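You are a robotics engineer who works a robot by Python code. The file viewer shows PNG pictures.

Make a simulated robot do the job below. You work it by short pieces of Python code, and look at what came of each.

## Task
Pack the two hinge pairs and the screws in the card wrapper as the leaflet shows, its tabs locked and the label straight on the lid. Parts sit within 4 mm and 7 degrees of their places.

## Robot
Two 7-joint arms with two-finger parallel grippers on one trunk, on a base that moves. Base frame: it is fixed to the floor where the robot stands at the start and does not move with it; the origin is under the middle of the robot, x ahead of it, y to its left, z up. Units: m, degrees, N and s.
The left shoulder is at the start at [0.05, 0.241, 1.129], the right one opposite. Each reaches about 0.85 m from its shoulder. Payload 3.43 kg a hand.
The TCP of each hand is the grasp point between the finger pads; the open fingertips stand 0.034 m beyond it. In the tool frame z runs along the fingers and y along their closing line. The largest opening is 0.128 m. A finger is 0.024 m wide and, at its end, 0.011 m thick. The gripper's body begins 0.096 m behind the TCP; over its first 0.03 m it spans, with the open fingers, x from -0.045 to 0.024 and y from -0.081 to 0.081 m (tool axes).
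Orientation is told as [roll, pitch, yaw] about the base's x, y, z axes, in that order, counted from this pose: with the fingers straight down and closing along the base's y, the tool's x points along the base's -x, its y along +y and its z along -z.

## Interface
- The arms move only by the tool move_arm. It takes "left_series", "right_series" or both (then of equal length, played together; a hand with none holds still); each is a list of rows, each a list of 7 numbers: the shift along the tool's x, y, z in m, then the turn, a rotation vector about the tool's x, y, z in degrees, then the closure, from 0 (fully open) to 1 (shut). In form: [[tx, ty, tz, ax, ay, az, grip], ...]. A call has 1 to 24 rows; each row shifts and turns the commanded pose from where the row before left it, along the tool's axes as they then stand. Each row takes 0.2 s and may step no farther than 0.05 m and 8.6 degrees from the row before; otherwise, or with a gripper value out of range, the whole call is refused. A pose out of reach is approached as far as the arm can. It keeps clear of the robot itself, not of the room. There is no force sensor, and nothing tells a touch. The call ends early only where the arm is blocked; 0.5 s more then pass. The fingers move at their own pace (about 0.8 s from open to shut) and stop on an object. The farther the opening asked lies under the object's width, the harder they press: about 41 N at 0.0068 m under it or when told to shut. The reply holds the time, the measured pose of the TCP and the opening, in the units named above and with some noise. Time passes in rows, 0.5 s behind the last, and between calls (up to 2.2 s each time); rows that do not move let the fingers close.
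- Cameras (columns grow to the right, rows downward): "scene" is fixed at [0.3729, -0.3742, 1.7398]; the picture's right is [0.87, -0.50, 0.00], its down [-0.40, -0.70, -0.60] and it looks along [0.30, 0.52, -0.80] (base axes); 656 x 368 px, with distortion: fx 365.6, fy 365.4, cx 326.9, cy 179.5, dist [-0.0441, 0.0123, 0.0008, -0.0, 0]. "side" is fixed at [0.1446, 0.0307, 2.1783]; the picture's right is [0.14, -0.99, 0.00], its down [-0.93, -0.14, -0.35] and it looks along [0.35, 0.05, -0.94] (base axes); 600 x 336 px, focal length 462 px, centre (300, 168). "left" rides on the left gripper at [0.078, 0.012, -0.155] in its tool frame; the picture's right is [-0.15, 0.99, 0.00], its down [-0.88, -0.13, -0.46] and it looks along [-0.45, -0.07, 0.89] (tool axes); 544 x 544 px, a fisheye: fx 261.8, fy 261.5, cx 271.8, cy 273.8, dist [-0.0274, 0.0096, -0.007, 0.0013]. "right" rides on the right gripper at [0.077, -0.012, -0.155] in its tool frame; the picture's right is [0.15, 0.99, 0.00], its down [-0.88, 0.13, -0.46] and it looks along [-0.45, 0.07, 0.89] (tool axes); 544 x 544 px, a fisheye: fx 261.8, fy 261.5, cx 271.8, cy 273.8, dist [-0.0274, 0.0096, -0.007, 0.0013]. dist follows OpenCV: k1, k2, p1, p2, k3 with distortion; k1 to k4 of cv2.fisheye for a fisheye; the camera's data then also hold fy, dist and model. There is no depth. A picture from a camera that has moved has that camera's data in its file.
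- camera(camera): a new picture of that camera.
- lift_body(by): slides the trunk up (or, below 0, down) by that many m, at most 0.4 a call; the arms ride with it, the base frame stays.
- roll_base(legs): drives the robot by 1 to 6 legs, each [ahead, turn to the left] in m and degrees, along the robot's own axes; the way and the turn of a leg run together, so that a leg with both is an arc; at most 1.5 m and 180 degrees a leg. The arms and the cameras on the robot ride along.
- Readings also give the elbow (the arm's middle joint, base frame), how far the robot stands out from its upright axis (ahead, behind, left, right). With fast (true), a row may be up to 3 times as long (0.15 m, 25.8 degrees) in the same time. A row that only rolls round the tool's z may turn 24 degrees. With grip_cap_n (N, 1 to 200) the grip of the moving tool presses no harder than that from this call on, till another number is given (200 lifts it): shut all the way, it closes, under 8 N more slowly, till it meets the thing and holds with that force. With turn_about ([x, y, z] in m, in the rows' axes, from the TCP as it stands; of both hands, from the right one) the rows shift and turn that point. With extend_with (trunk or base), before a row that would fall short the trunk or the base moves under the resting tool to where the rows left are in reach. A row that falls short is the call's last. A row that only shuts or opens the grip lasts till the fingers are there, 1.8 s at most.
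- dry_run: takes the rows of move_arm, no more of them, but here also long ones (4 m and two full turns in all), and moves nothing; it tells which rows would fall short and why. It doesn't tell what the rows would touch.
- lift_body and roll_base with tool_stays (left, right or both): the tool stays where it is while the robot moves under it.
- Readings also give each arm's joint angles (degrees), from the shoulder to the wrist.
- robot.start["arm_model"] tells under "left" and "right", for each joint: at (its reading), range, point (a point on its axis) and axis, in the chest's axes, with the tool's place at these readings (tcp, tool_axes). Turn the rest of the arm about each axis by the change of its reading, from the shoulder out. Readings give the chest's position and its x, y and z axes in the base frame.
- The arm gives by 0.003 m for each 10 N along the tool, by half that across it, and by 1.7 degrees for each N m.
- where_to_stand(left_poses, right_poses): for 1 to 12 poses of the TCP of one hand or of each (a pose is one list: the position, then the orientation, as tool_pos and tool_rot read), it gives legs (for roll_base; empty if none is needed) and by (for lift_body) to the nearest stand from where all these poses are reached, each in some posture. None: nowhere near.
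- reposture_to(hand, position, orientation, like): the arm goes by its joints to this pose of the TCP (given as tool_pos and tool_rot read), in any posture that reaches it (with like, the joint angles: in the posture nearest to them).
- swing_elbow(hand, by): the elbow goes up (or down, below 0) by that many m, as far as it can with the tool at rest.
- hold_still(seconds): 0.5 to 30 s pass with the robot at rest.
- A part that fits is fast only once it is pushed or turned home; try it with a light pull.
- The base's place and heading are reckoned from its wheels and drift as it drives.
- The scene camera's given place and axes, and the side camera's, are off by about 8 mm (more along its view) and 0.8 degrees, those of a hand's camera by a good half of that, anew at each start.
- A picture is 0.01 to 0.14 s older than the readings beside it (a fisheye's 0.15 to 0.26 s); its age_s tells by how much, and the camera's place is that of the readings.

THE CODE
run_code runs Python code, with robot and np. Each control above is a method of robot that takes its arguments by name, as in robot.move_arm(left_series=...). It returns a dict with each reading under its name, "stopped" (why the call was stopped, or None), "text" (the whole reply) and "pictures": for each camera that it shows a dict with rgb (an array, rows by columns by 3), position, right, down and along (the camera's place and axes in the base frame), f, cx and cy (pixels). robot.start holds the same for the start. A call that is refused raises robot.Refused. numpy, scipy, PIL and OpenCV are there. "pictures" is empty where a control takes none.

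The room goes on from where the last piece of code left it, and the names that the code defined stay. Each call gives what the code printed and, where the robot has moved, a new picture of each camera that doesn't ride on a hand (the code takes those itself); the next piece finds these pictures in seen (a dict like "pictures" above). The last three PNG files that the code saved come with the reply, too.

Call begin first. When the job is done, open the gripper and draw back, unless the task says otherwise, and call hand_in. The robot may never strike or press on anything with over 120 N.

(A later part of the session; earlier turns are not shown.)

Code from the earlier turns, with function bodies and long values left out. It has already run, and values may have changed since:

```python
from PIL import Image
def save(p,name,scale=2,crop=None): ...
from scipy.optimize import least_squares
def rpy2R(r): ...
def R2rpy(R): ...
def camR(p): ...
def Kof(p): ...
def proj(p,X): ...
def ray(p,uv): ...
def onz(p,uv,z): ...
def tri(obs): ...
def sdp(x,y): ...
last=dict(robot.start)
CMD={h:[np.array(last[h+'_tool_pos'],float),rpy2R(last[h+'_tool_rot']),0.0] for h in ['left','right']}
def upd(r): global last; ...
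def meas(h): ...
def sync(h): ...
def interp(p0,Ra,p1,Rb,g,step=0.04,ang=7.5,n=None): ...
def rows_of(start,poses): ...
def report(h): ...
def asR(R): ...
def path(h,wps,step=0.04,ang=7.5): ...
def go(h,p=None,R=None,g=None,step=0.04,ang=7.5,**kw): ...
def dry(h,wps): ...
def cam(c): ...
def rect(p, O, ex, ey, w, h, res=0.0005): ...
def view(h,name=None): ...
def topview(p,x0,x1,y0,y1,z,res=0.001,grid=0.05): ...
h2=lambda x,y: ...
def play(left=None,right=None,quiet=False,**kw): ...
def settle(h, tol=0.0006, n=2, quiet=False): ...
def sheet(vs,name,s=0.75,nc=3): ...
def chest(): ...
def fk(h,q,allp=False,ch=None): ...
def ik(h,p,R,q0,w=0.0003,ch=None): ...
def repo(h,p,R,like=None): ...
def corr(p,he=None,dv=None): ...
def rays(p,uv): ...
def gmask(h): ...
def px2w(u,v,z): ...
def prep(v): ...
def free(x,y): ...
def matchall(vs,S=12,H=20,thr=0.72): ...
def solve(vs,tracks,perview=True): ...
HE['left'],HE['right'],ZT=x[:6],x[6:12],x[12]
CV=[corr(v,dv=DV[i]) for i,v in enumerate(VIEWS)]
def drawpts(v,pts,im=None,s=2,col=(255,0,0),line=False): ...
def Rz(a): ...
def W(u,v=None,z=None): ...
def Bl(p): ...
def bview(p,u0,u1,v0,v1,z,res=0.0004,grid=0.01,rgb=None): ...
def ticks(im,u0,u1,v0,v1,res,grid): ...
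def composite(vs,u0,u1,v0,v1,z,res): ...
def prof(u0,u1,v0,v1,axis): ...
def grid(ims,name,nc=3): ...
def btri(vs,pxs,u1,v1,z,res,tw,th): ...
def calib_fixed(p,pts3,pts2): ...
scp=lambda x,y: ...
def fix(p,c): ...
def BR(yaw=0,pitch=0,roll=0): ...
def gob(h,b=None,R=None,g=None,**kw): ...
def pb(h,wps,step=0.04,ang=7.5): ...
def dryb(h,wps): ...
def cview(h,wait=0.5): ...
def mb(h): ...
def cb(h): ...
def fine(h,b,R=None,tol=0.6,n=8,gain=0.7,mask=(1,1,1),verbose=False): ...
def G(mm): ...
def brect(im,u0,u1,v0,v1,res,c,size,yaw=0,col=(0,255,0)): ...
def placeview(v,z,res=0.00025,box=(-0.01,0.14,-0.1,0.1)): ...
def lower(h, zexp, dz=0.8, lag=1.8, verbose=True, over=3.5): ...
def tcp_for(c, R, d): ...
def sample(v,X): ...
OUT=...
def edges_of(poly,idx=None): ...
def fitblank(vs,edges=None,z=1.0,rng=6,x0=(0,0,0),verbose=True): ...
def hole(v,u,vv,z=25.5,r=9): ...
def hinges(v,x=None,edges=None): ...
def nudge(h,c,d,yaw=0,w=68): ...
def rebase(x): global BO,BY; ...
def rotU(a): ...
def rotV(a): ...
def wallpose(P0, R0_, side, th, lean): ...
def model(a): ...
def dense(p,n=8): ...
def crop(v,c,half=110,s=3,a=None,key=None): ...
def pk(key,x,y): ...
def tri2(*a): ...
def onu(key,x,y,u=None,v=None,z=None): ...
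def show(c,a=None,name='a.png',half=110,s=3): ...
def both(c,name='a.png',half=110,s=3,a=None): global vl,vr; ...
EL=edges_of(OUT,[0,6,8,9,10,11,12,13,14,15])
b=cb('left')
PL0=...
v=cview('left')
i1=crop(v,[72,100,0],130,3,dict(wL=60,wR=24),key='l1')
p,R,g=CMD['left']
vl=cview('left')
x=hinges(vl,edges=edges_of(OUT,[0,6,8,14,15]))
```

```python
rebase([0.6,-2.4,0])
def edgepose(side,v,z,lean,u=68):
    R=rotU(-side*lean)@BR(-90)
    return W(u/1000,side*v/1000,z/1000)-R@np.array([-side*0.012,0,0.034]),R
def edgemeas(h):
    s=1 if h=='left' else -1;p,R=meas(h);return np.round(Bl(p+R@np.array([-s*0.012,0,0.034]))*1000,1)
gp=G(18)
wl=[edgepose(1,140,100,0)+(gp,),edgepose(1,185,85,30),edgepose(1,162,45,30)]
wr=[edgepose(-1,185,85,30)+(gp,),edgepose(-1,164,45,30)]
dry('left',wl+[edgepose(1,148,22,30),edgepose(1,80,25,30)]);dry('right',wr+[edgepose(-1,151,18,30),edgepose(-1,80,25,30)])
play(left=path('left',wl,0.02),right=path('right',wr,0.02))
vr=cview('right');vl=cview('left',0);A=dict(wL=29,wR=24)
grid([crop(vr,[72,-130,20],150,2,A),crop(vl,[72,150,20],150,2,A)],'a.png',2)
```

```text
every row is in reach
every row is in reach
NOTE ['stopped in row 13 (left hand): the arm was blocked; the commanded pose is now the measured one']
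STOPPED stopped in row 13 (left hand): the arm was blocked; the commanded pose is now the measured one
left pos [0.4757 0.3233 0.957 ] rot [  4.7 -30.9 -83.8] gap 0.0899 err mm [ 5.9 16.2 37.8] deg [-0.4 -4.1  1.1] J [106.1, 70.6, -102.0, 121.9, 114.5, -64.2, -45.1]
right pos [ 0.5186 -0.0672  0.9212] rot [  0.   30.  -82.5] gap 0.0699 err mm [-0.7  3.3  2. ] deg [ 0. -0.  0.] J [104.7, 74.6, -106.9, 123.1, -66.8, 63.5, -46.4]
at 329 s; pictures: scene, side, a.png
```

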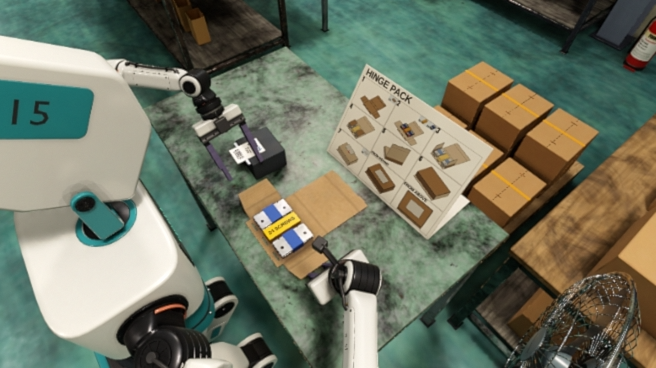

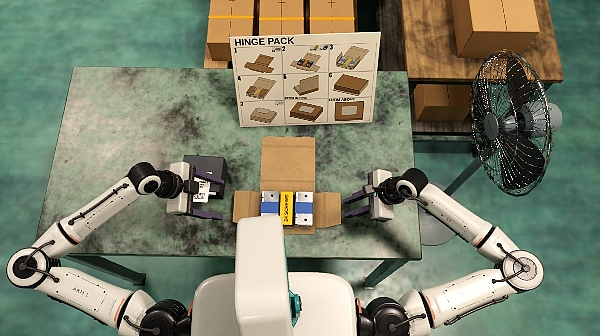

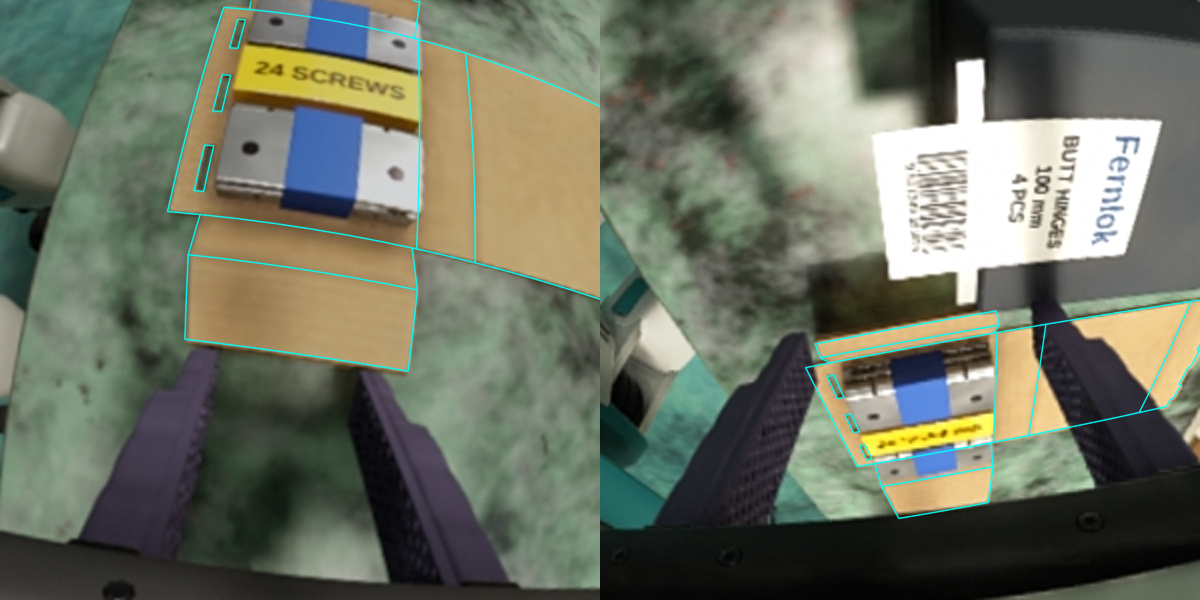

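```python
CMD['left'][2]=G(90)
p,R,g=CMD['left']
go('left',p+[0,0,0.045],step=0.01)
go('left',g=G(18),grip_cap_n=200);go('left')
CMD['right'][2]=G(70)
go('right',g=G(18),grip_cap_n=200);go('right')
repo('left',W(0.1,0.2,0.17),BR(-90))
v=cview('left')
# same world window as the first look at the dispenser
i1=topview(CV[17],0.42,0.64,0.27,0.47,ZT+0.067,0.0004);i2=topview(v,0.42,0.64,0.27,0.47,ZT+0.067,0.0004)
grid([i1,i2],'a.png',2)
```

```text
left pos [0.4733 0.3239 1.0008] rot [  4.  -30.7 -83.6] gap 0.0901 err mm [-2.4  0.6 -1.2] deg [ 0.1  0.6 -0.2] J [109.8, 69.5, -97.7, 120.2, 119.1, -70.4, -42.9]
left pos [0.4734 0.3239 1.0009] rot [  4.  -30.7 -83.6] gap 0.0182 err mm [-2.3  0.6 -1.1] deg [ 0.1  0.6 -0.2] J [109.8, 69.5, -97.7, 120.1, 119.1, -70.4, -42.9]
left pos [0.4734 0.3239 1.0009] rot [  4.  -30.7 -83.6] gap 0.0182 err mm [-2.3  0.6 -1.1] deg [ 0.1  0.6 -0.2] J [109.8, 69.5, -97.7, 120.1, 119.1, -70.4, -42.9]
right pos [ 0.5191 -0.0672  0.921 ] rot [ -0.1  29.9 -82.5] gap 0.0189 err mm [ 0.5  0.  -0.2] deg [-0.1  0.1  0. ] J [104.6, 74.4, -106.7, 123.0, -66.9, 63.7, -46.2]
right pos [ 0.519  -0.0672  0.921 ] rot [ -0.1  29.9 -82.5] gap 0.0189 err mm [ 0.4  0.  -0.2] deg [-0.1  0.1  0. ] J [104.6, 74.4, -106.7, 123.0, -66.9, 63.7, -46.2]
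left pos [0.5015 0.3213 1.0209] rot [  0.    0.  -82.5] gap 0.0182 err mm [ 1.3 -0.5  0.1] deg [0. 0. 0.] J [115.6, 43.8, -97.8, 108.7, 110.6, -93.6, -27.2]
at 336 s; pictures: scene, side, a.png
```

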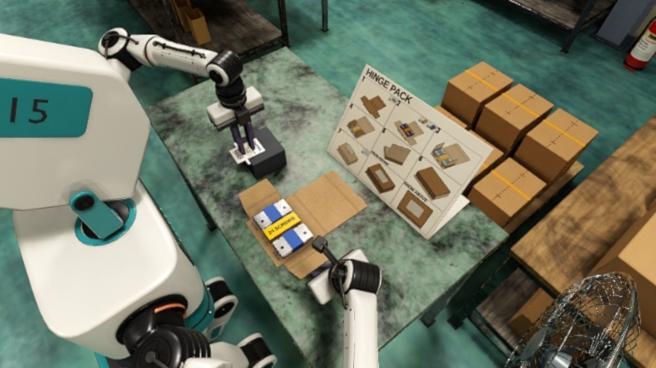

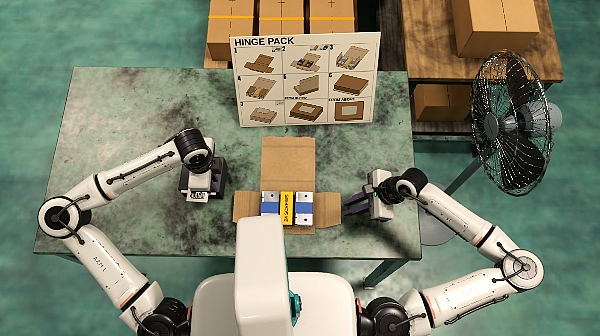

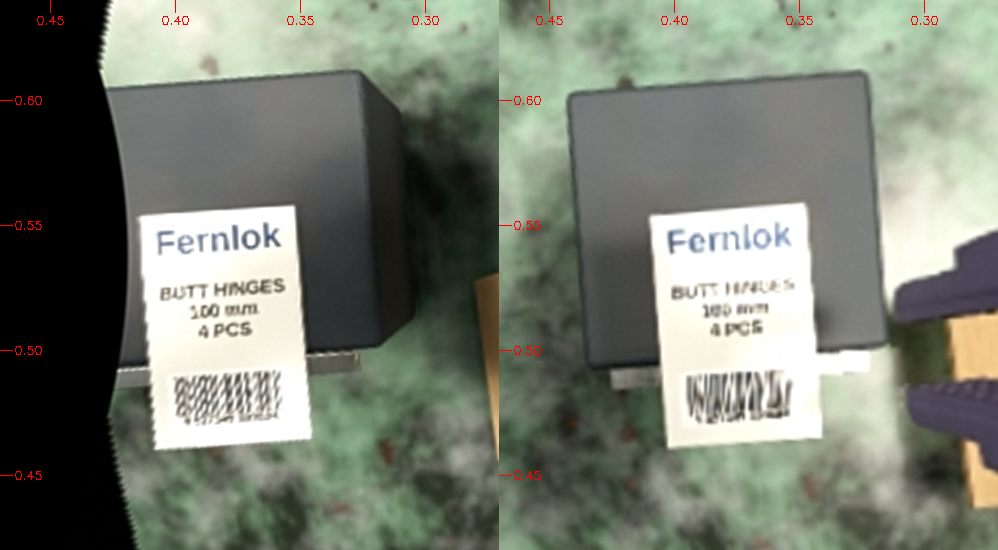

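```python
play(left=path('left',[edgepose(1,172,100,30,64)],0.02))
play(left=path('left',[edgepose(1,172,64,30,64),edgepose(1,162,46,30,64)],0.006))
print(edgemeas('left'),edgemeas('right'))
play(left=path('left',[edgepose(1,148,23,30,66)],0.004),right=path('right',[edgepose(-1,150,20,30,72)],0.004))
print(edgemeas('left'),edgemeas('right'))
vr=cview('right');vl=cview('left',0)
grid([crop(vr,[72,-130,20],150,2,A),crop(vl,[72,150,20],150,2,A)],'a.png',2)
```

```text
left pos [0.4661 0.3167 0.9739] rot [ -0.1 -29.8 -82.4] gap 0.0182 err mm [ 1.5  0.2 -0.3] deg [0.2 0.1 0.1] J [101.2, 68.5, -93.3, 120.7, 116.6, -71.2, -41.8]
left pos [0.4655 0.306  0.9216] rot [ -0.1 -29.8 -82.3] gap 0.0182 err mm [-0.4 -0.6  1.4] deg [0.2 0.1 0.2] J [94.5, 67.4, -96.1, 121.9, 110.0, -64.4, -42.0]
[ 63.6 161.6  47.3] [  67.8 -161.2   46.6]
left pos [0.4683 0.2944 0.8983] rot [ -0.1 -29.8 -82.3] gap 0.0182 err mm [-1.4  1.5  1.1] deg [0.2 0.1 0.2] J [91.5, 65.0, -97.4, 121.7, 106.4, -60.8, -40.6]
right pos [ 0.5213 -0.0561  0.8942] rot [ -0.1  29.9 -82.4] gap 0.0189 err mm [-0.1 -0.  -0. ] deg [-0.1  0.1  0.2] J [100.7, 71.6, -108.3, 122.4, -70.4, 58.9, -45.5]
[ 64.9 149.7  24. ] [  71.8 -150.1   19.9]
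at 343 s; pictures: scene, side, a.png
```

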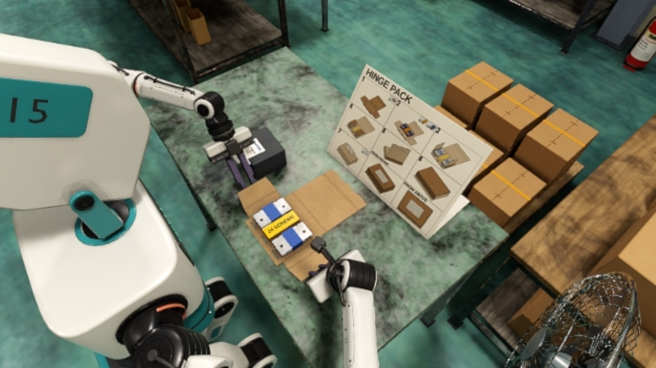

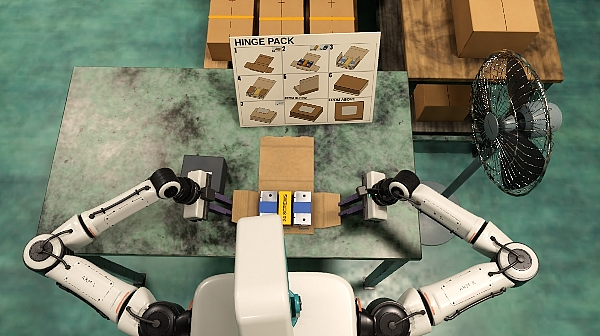

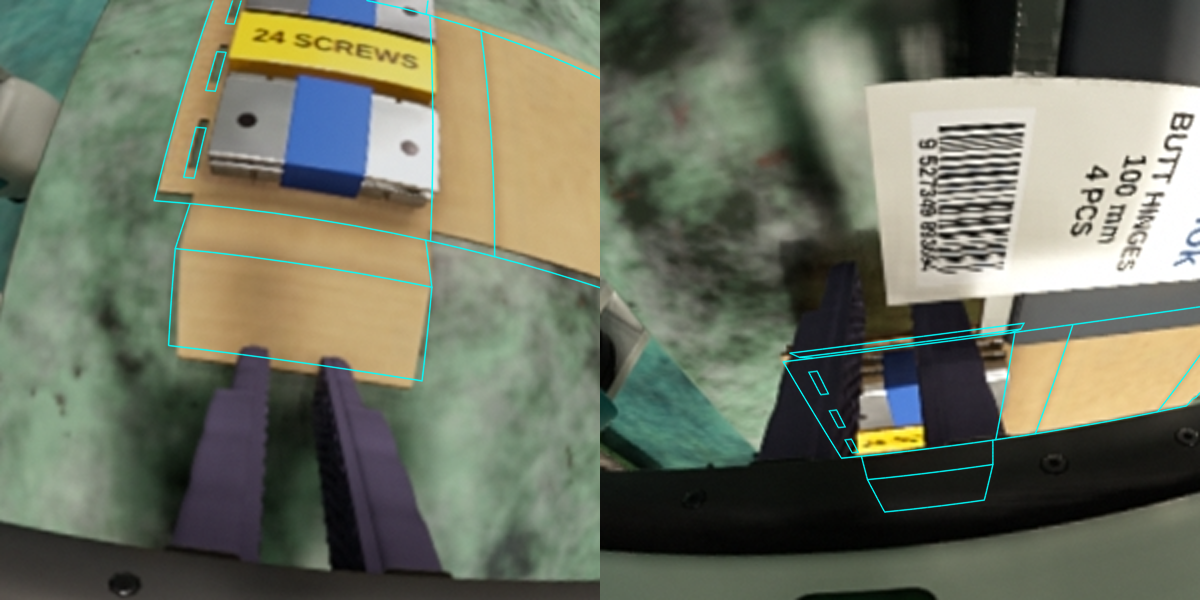

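```python
play(right=path('right',[edgepose(-1,160,38,30,72),edgepose(-1,172,42,30,72),edgepose(-1,172,17,30,72)],0.005))
vr=cview('right');x=hinges(vr,edges=edges_of(OUT,[0,6,8,14,15]))
A=dict(wL=29,wR=24,du=x[0],dv=x[1],yaw=x[2])
Image.fromarray(crop(vr,[72,-100,20],170,3,A)).save('a.png')
```

```text
right pos [ 0.5238 -0.0784  0.8915] rot [ -0.1  29.9 -82.5] gap 0.0189 err mm [-0.5 -0.5  0.3] deg [-0.1  0.1  0.1] J [99.4, 75.2, -107.4, 121.2, -69.4, 60.8, -50.2]
blank du,dv,dyaw [0.45 4.62 0.01] n 179 grow 0.7 res 0.14
  L offset [0.8 0.7] yaw -0.2 len 72.4 q [0.97 0.97]
  R offset [0.9 1.4] yaw -0.3 len 72.2 q [0.98 0.99]
at 346 s; pictures: scene, side, a.png
```

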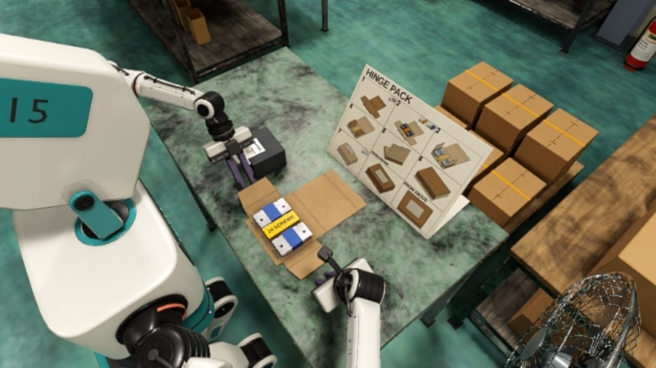

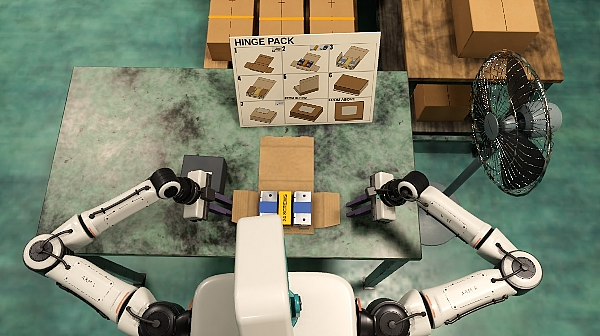

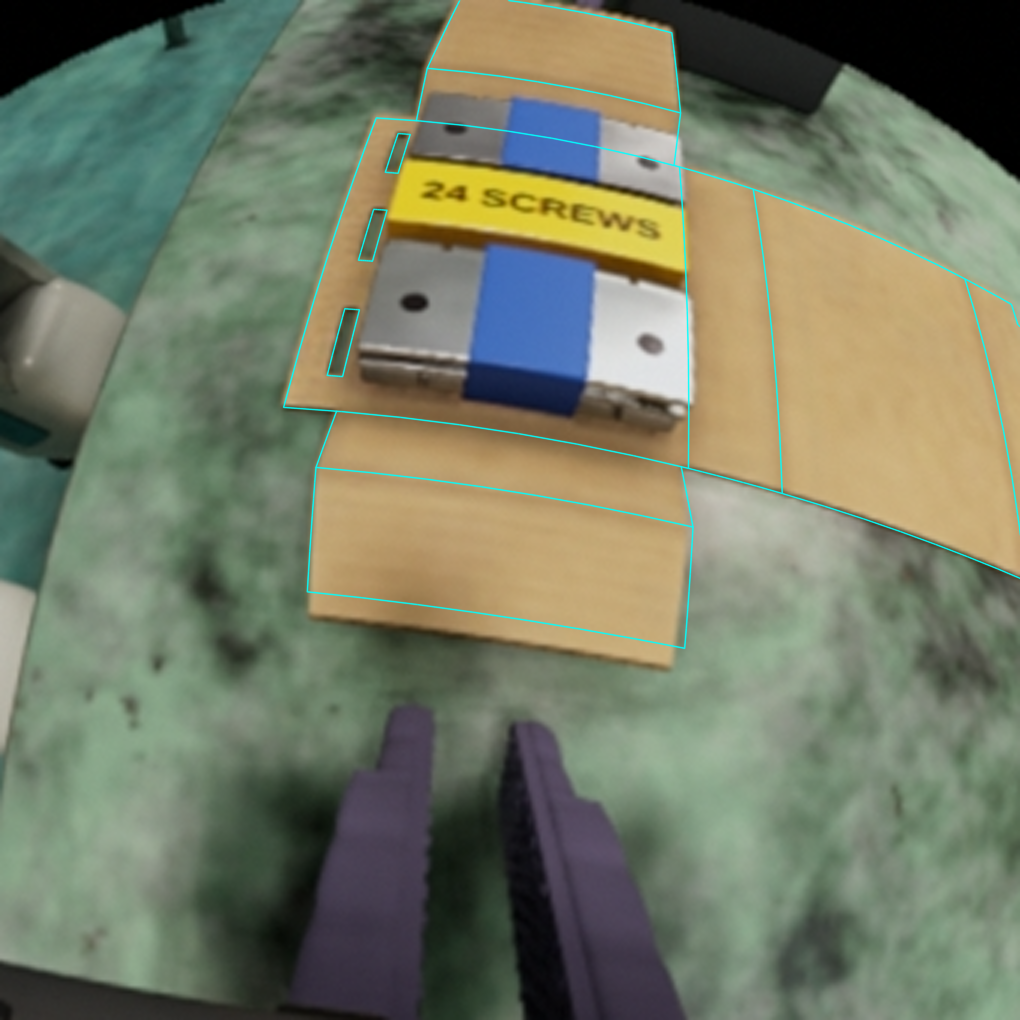

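```python
def fitang(picks,a0,keys):
    # picks: list of (key,x,y,(polyline index, vertex index))
    obs=[(pk(k,x,y),ij) for k,x,y,ij in picks]
    def f(t):
        P=model({**a0,**dict(zip(keys,t))});return np.concatenate([proj(v,W(P[i][j]/1000))[0]-uv for (v,uv),(i,j) in obs]+[0.01*(t-[a0.get(k,0) for k in keys])])
    s=least_squares(f,np.array([a0.get(k,0) for k in keys],float)+0.5);print(dict(zip(keys,np.round(s.x,1))),'res',np.round(s.fun[:-len(keys)],1));return {**a0,**dict(zip(keys,s.x))}
# polylines: 4 = left side, 6 = right side (vertices 1..4: wall top near, tip near, tip far, wall top far)
fitang([('right',309,615,(6,2)),('right',672,664,(6,3))],A,['wR'])
fitang([('right',309,615,(6,2)),('right',672,664,(6,3)),('right',316,474,(6,1)),('right',687,532,(6,4))],A,['wR','fR'])
Image.fromarray(crop(vr,[72,-120,20],85,6)).save('a.png')
```

```text
{'wR': np.float64(17.9)} res [-0.2 -0.6  0.3  0.9]
{'wR': np.float64(18.7), 'fR': np.float64(-1.4)} res [-0.2 -0.6  0.3  0.9 -0.1  0.1  0.8  0.3]
at 346 s; pictures: a.png
```

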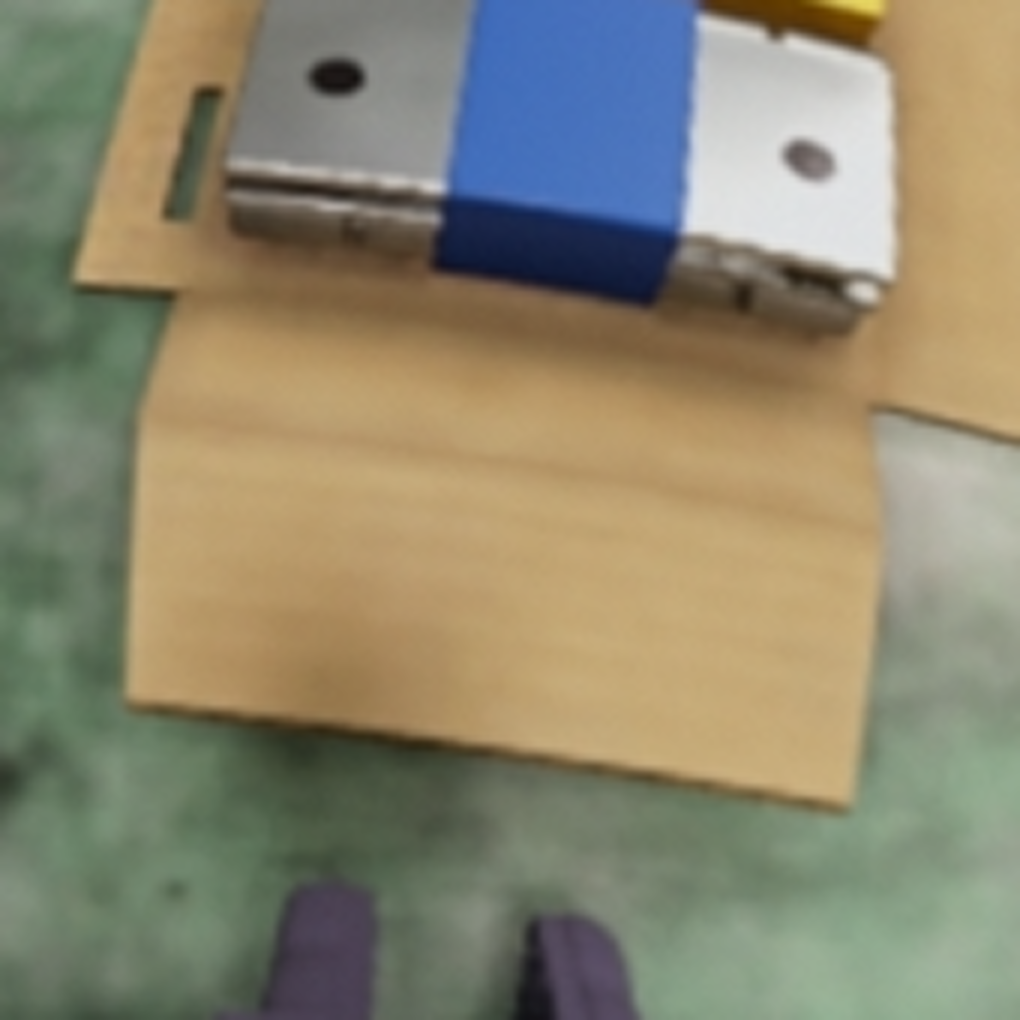

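```python
rebase([0.45,4.62,0])
play(right=path('right',[edgepose(-1,170,18.5,38,72),edgepose(-1,152,18.5,38,72),edgepose(-1,143,21,38,72)],0.004))
vr=cview('right');i1=crop(vr,[72,-120,20],130,3,dict(wR=28,wL=30))
play(left=path('left',[edgepose(1,125,24,30,68),edgepose(1,105,24,30,70),edgepose(1,93,25,30,72)],0.004),right=path('right',[edgepose(-1,125,23,36,72),edgepose(-1,105,24,32,72),edgepose(-1,93,25,30,72)],0.004))
print(edgemeas('left'),edgemeas('right'))
vr=cview('right');vl=cview('left',0);A=dict(wL=70,wR=70)
grid([i1,crop(vr,[72,-60,20],130,3,A),crop(vl,[72,90,20],130,3,A)],'a.png',2)
```

```text
right pos [ 0.5199 -0.0476  0.8909] rot [  0.   37.8 -82.3] gap 0.0189 err mm [-0.8 -0.1 -0.3] deg [-0.2 -0.   0.2] J [95.1, 74.0, -106.4, 120.7, -64.2, 53.5, -54.5]
left pos [0.4826 0.2447 0.9007] rot [  0.  -29.9 -82.3] gap 0.0181 err mm [0.  0.9 1.5] deg [0.1 0.  0.2] J [93.9, 55.6, -99.6, 120.8, 104.0, -57.2, -31.8]
right pos [0.5138 0.0055 0.8987] rot [  0.2  30.  -82.3] gap 0.0189 err mm [-0.1  0.4 -0.5] deg [ 0.  -0.2  0.1] J [101.1, 61.2, -108.5, 124.1, -74.6, 53.5, -33.1]
[72.2 93.9 26.4] [ 72.  -92.6  24.5]
at 353 s; pictures: scene, side, a.png
```

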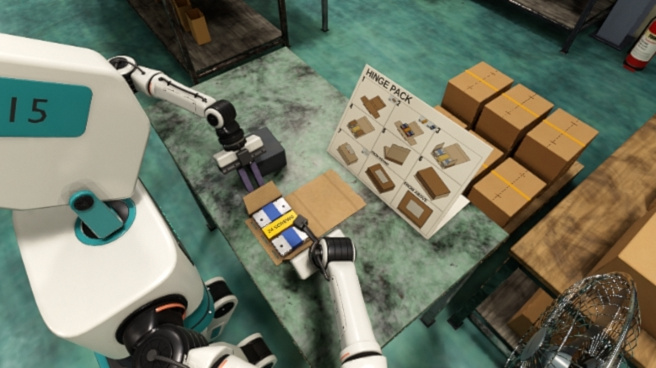

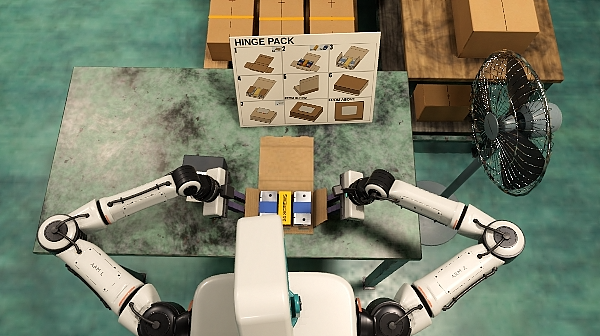

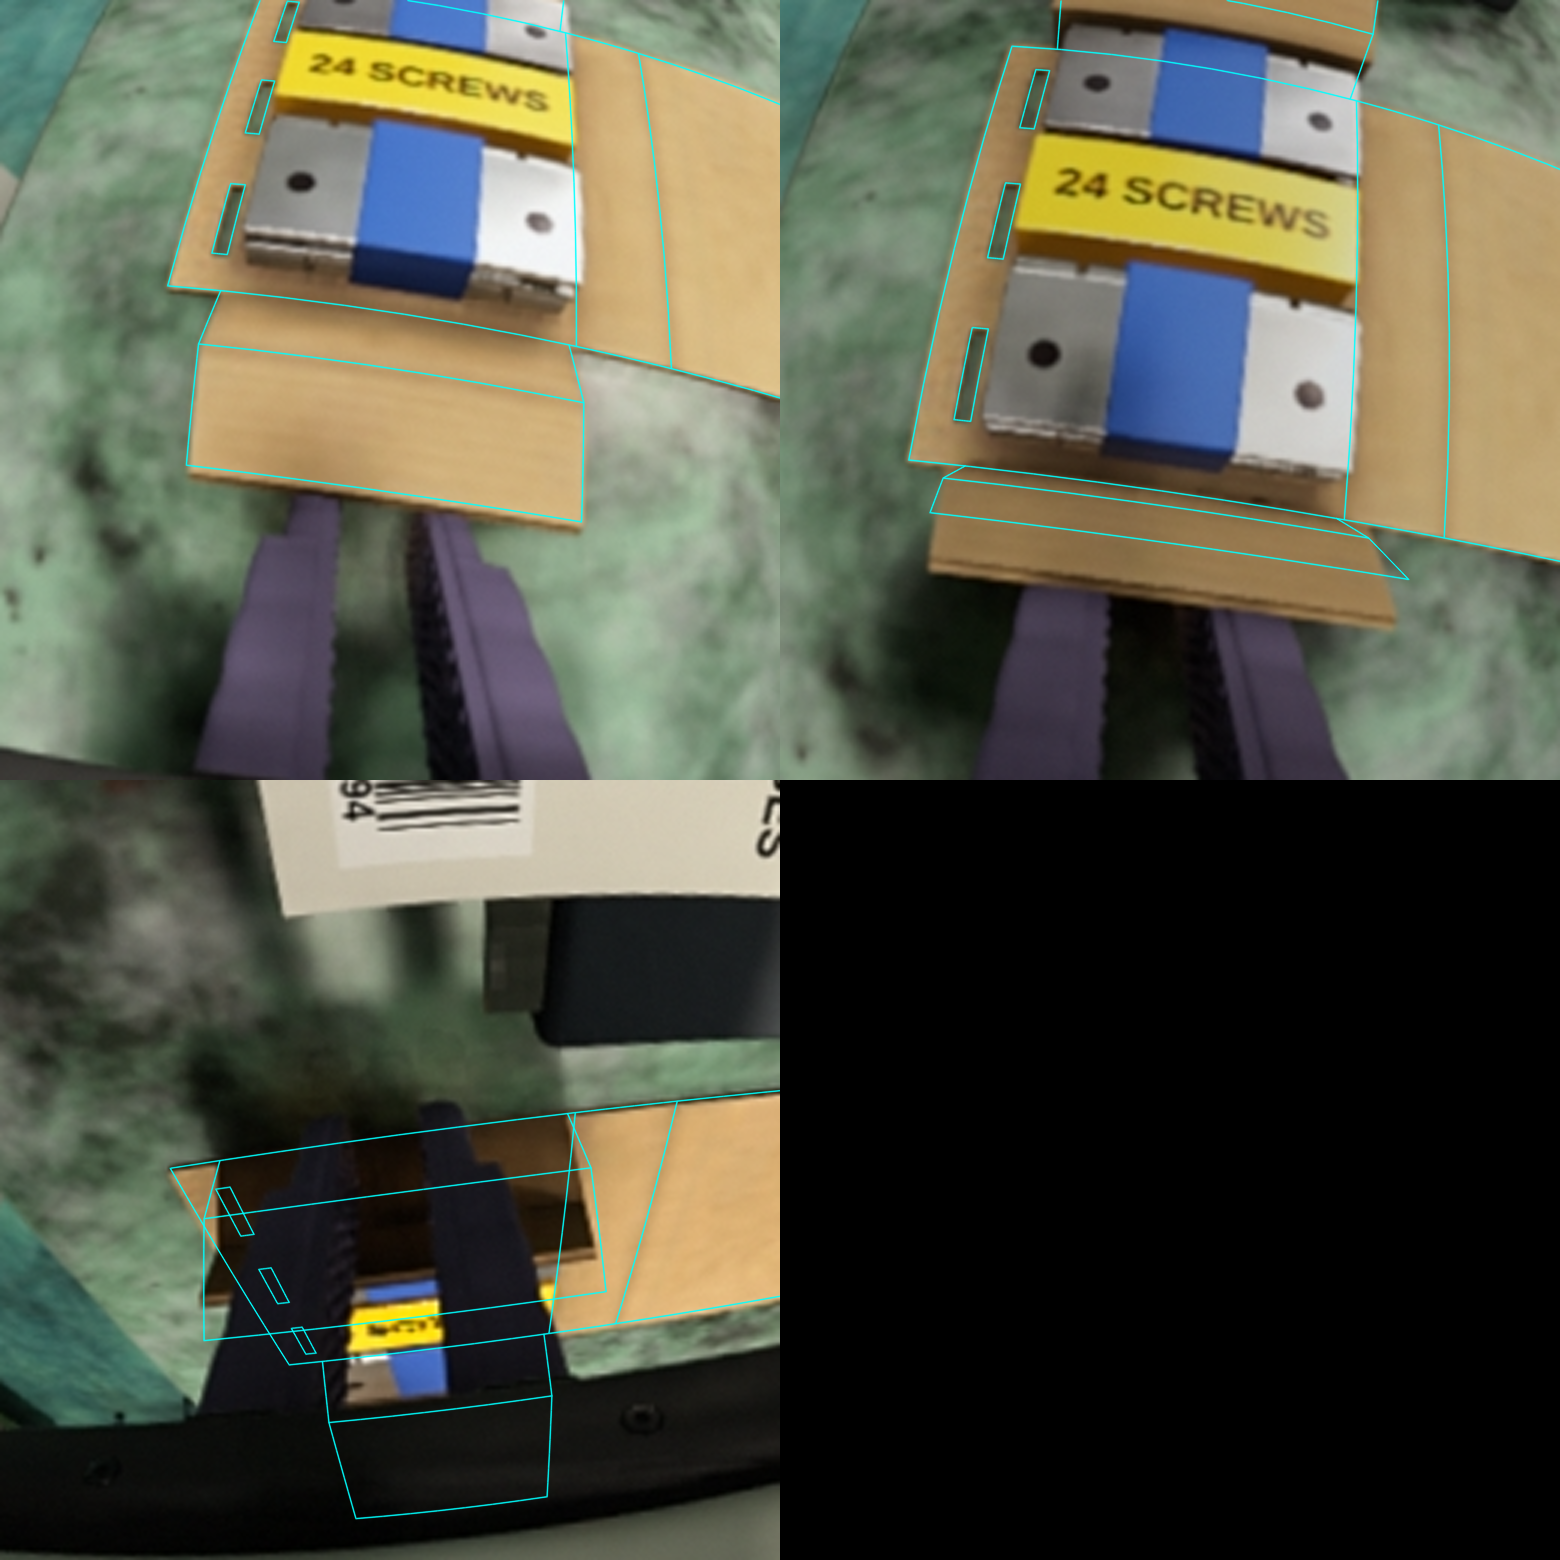

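```python
A=fitang([('right',930,567,(6,2)),('right',1394,624,(6,3)),('left',203,1301,(4,2)),('left',596,1253,(4,3))],A,['wR','wL'])
play(left=path('left',[edgepose(1,81,26,30,72)],0.003),right=path('right',[edgepose(-1,81,26,30,72)],0.003))
print(edgemeas('left'),edgemeas('right'))
vr=cview('right');vl=cview('left',0);A=dict(wL=86,wR=86)
grid([crop(vr,[72,-60,30],130,3,A),crop(vl,[72,90,20],130,3,A)],'a.png',2)
```

```text
{'wR': np.float64(62.6), 'wL': np.float64(62.3)} res [-1.4 -0.8  0.6  1.  -4.2  1.4  3.6  0.1]
left pos [0.4834 0.2315 0.9002] rot [ -0.1 -29.8 -82.4] gap 0.0182 err mm [-0.8 -0.4 -0. ] deg [0.2 0.1 0.1] J [93.8, 53.3, -99.5, 120.8, 102.8, -56.6, -29.2]
right pos [0.5121 0.016  0.9012] rot [  0.1  29.9 -82.4] gap 0.0189 err mm [-0.2 -1.   1. ] deg [-0.1 -0.1  0.1] J [101.1, 59.2, -108.0, 124.1, -75.2, 53.1, -30.6]
[71.2 80.8 25.9] [ 71.7 -82.   26.9]
at 355 s; pictures: scene, side, a.png
```

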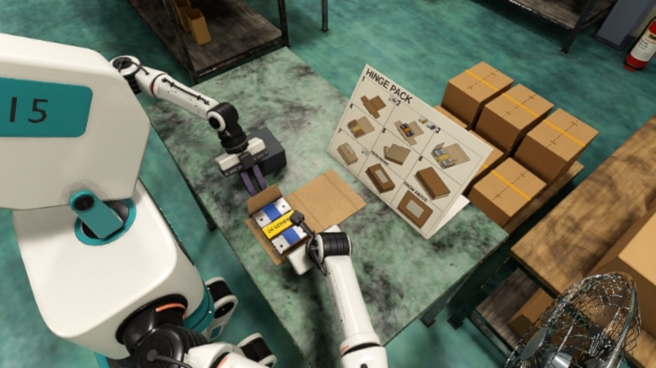

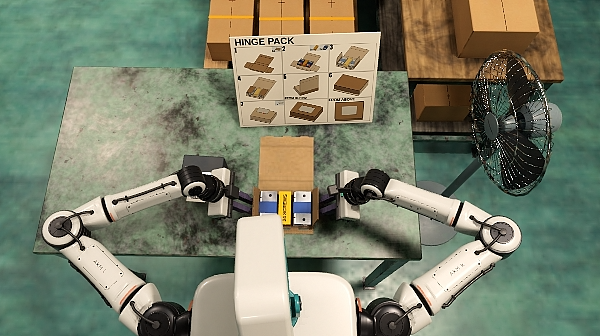

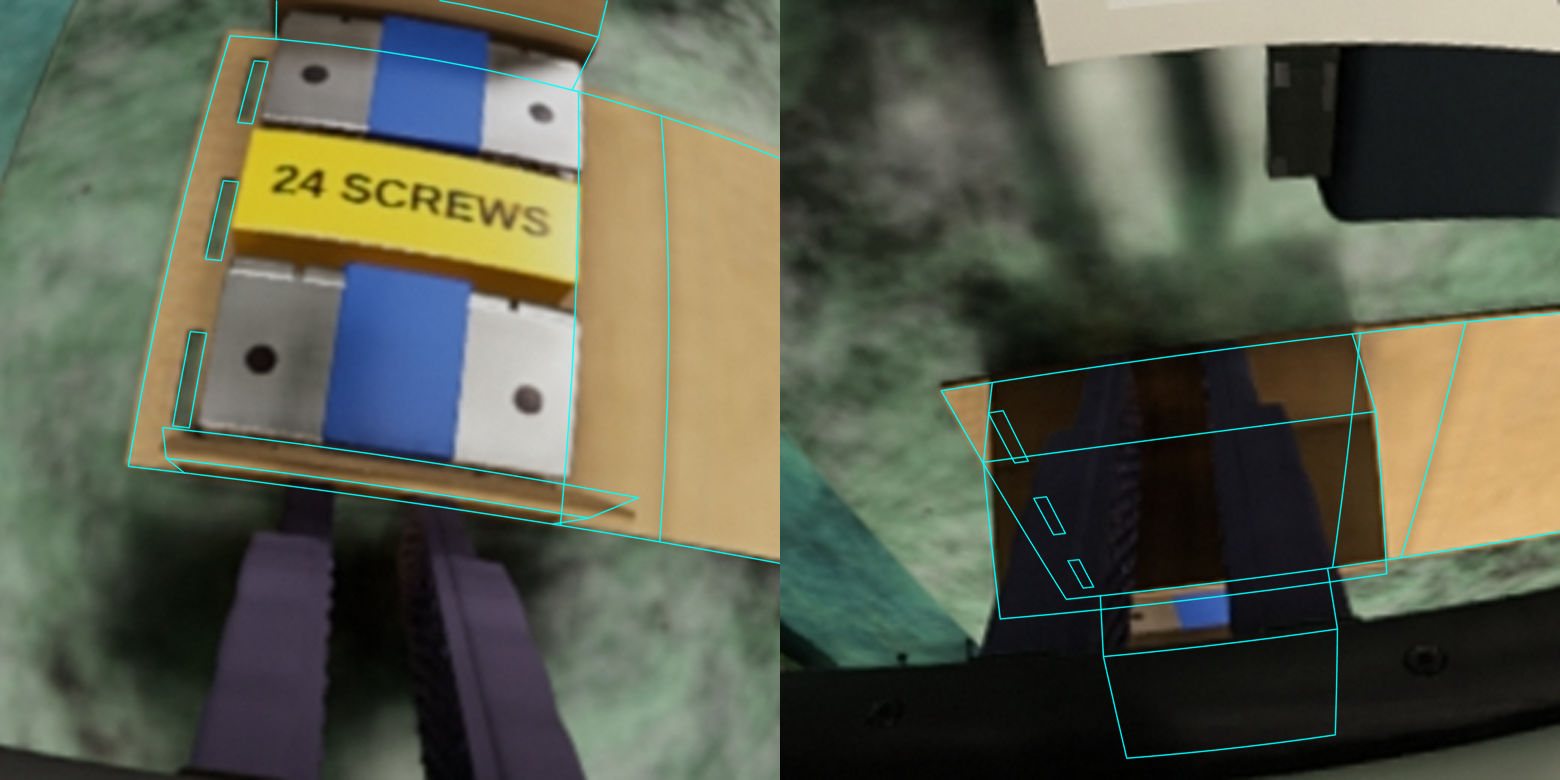

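```python
play(left=path('left',[edgepose(1,75,26,30,72)],0.002),right=path('right',[edgepose(-1,75,26,30,72)],0.002))
print(edgemeas('left'),edgemeas('right'))
vr=cview('right',2);vl=cview('left',0);A=dict(wL=97,wR=97)
grid([crop(vr,[72,-60,30],130,3,A),crop(vl,[72,90,20],130,3,A)],'a.png',2)
```

```text
left pos [0.4848 0.2273 0.9007] rot [ -0.1 -29.5 -82.3] gap 0.0182 err mm [-0.1  1.3  0.5] deg [0.5 0.2 0.2] J [93.8, 52.3, -99.4, 120.6, 102.3, -56.6, -28.0]
right pos [0.5099 0.0212 0.9009] rot [  0.1  29.7 -82.3] gap 0.0189 err mm [-1.6 -1.7  0.7] deg [-0.3 -0.1  0.2] J [101.1, 58.1, -107.9, 124.1, -75.6, 53.0, -29.4]
[72.1 76.5 26.2] [ 70.1 -76.6  26.5]
at 358 s; pictures: scene, side, a.png
```

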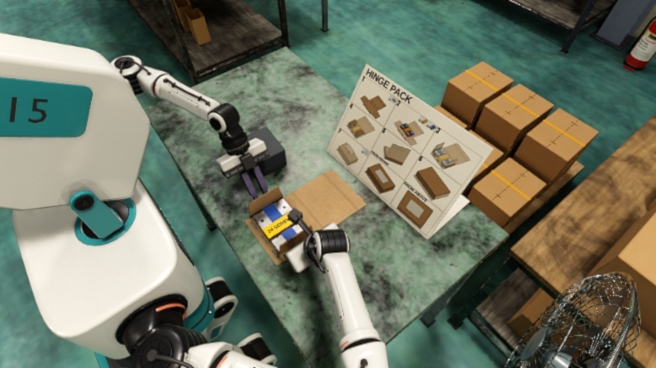

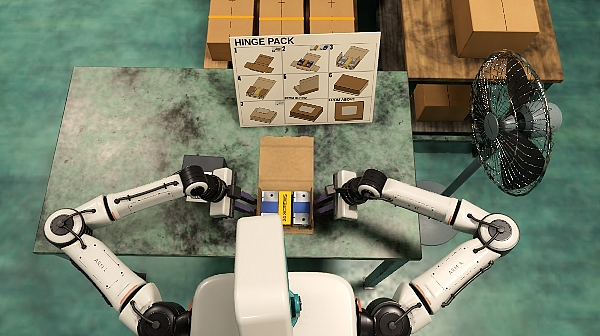

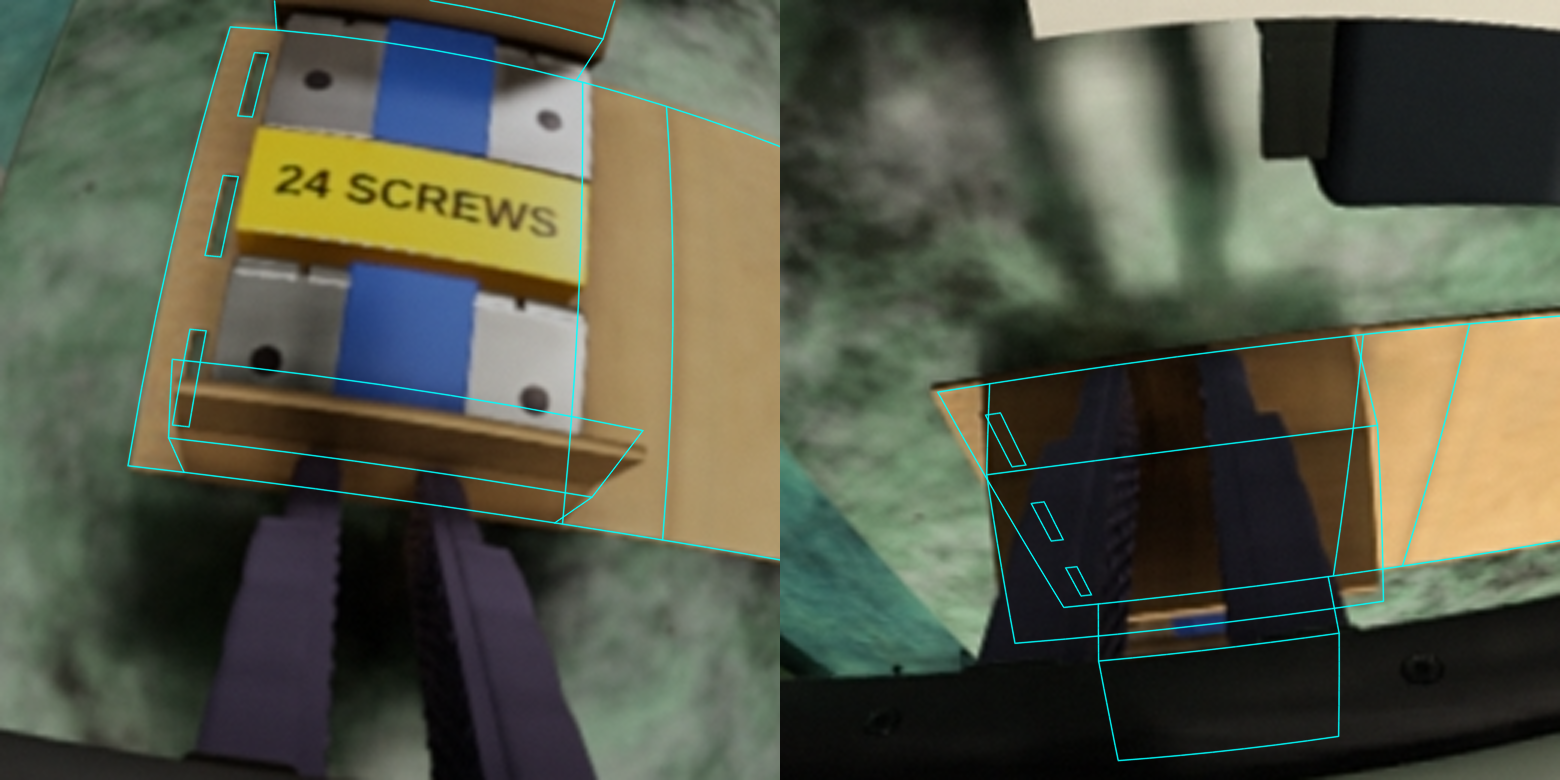

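```python
EB=edges_of(OUT,[0,6,8,14,15])
x=hinges(vr,edges=EB)
play(left=path('left',[edgepose(1,108,26,30,68)],0.005),right=path('right',[edgepose(-1,108,26,30,72)],0.005))
vr=cview('right',1);vl=cview('left',0);x=hinges(vr,edges=EB);A=dict(wL=66,wR=66,du=x[0],dv=x[1],yaw=x[2])
grid([crop(vr,[72,-60,30],130,3,A),crop(vl,[72,90,20],130,3,A)],'a.png',2)
```

```text
blank du,dv,dyaw [ 1.79 -0.26  0.08] n 180 grow 1.09 res 0.13
  L offset [ 0.7 -3.2] yaw -0.0 len 72.6 q [0.94 0.92]
  R offset [0.8 1.3] yaw 0.2 len 72.4 q [0.98 0.91]
left pos [0.4765 0.2584 0.8999] rot [ -0.1 -29.9 -82.4] gap 0.0182 err mm [-0.2  0.2 -0.3] deg [0.1 0.1 0.1] J [92.9, 58.7, -98.6, 121.7, 104.4, -58.3, -34.0]
right pos [ 0.5153 -0.0114  0.8997] rot [  0.1  30.  -82.4] gap 0.0189 err mm [-0.5 -1.6 -0.5] deg [ 0.  -0.1  0.1] J [100.5, 64.5, -107.3, 124.0, -73.3, 55.6, -36.2]
blank du,dv,dyaw [0.7  0.03 0.05] n 174 grow 0.82 res 0.13
  L offset [ 0.8 -3.1] yaw 0.2 len 72.4 q [0.91 0.94]
  R offset [0.8 2. ] yaw -0.0 len 72.4 q [0.97 0.99]
at 361 s; pictures: scene, side, a.png
```

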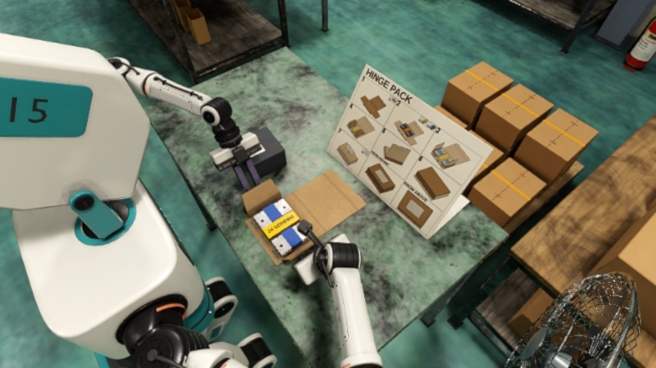

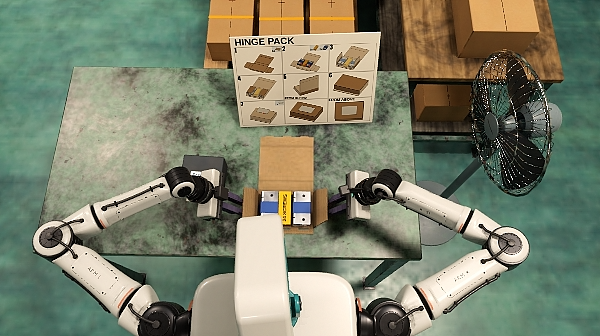

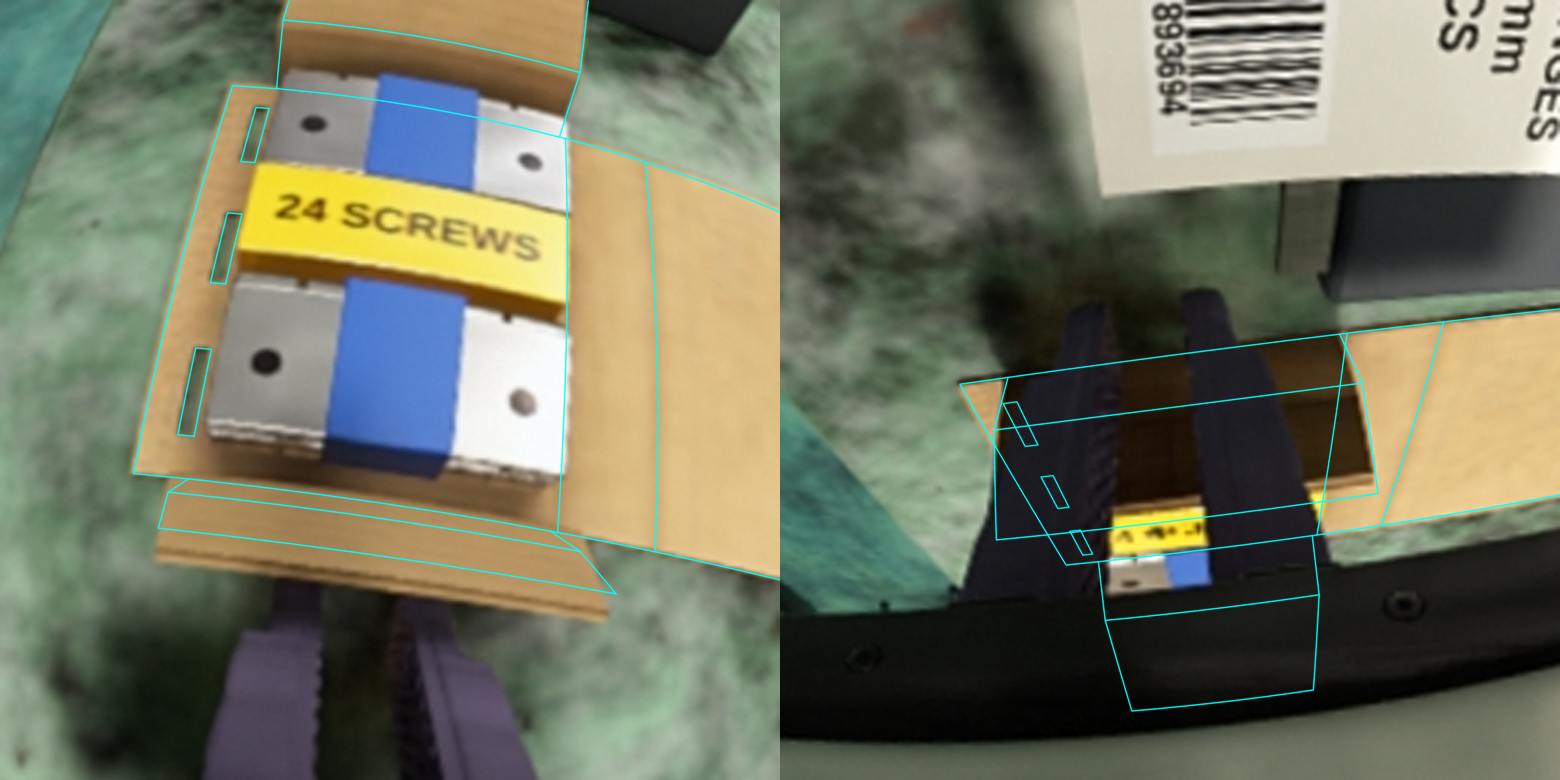

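```python
play(left=path('left',[edgepose(1,120,30,30,66),edgepose(1,160,100,30,64)],0.008),right=path('right',[edgepose(-1,120,30,30,72),edgepose(-1,160,100,30,72)],0.008))
play(left=pb('left',[([110,220,190],BR(-90),G(128))]),right=pb('right',[([90,-150,140],BR(-45),G(128)),([85,-75,95],BR(0,-30))]))
v1=cview('right');x=hinges(v1,edges=EB)
gob('right',[85,-100,150],BR(0,-15))
A=dict(wL=62,wR=62,du=x[0],dv=x[1],yaw=x[2])
grid([crop(v1,[40,-95,30],65,6,None,'a'),crop(v1,[40,-95,30],65,6,A,'a'),crop(v1,[40,95,30],65,6,None,'b'),crop(v1,[40,95,30],65,6,A,'b')],'a.png',2)
```

```text
left pos [0.4663 0.3108 0.9729] rot [ -0.1 -29.9 -82.4] gap 0.0182 err mm [ 0.3  1.6 -1.3] deg [0.1 0.1 0.1] J [101.7, 67.5, -93.7, 120.7, 116.6, -70.7, -40.8]
right pos [ 0.5224 -0.0623  0.9741] rot [  0.1  29.9 -82.5] gap 0.0189 err mm [-0.2 -0.9 -0.1] deg [-0.1 -0.1 -0. ] J [112.3, 72.7, -105.1, 121.7, -61.1, 69.3, -43.6]
left pos [0.5074 0.3475 1.0431] rot [  0.2   0.  -82.4] gap 0.1281 err mm [ 0.1 -0.   2.3] deg [ 0.  -0.2  0.1] J [115.5, 46.2, -94.7, 105.4, 110.5, -98.4, -31.5]
right pos [0.5203 0.0506 0.9459] rot [ -0.1 -29.9   7.8] gap 0.1278 err mm [-0.6 -1.2  0.1] deg [-0.1  0.1  0.3] J [114.6, 28.2, -107.4, 135.2, -107.4, 80.3, -69.5]
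blank du,dv,dyaw [ 0.44  1.09 -0.06] n 105 grow 0.81 res 0.2
  L offset [ 1.2 -3.2] yaw 0.0 len 72.8 q [0.87 0.92]
  R offset [1.5 1.6] yaw 0.3 len 72.2 q [0.99 0.91]
right pos [0.526 0.024 0.998] rot [  0.1 -14.9   7.7] gap 0.1278 err mm [ 1.9 -3.  -2.8] deg [0.1 0.1 0.3] J [119.4, 36.8, -101.0, 124.3, -81.6, 82.0, -93.0]
at 369 s; pictures: scene, side, a.png
```

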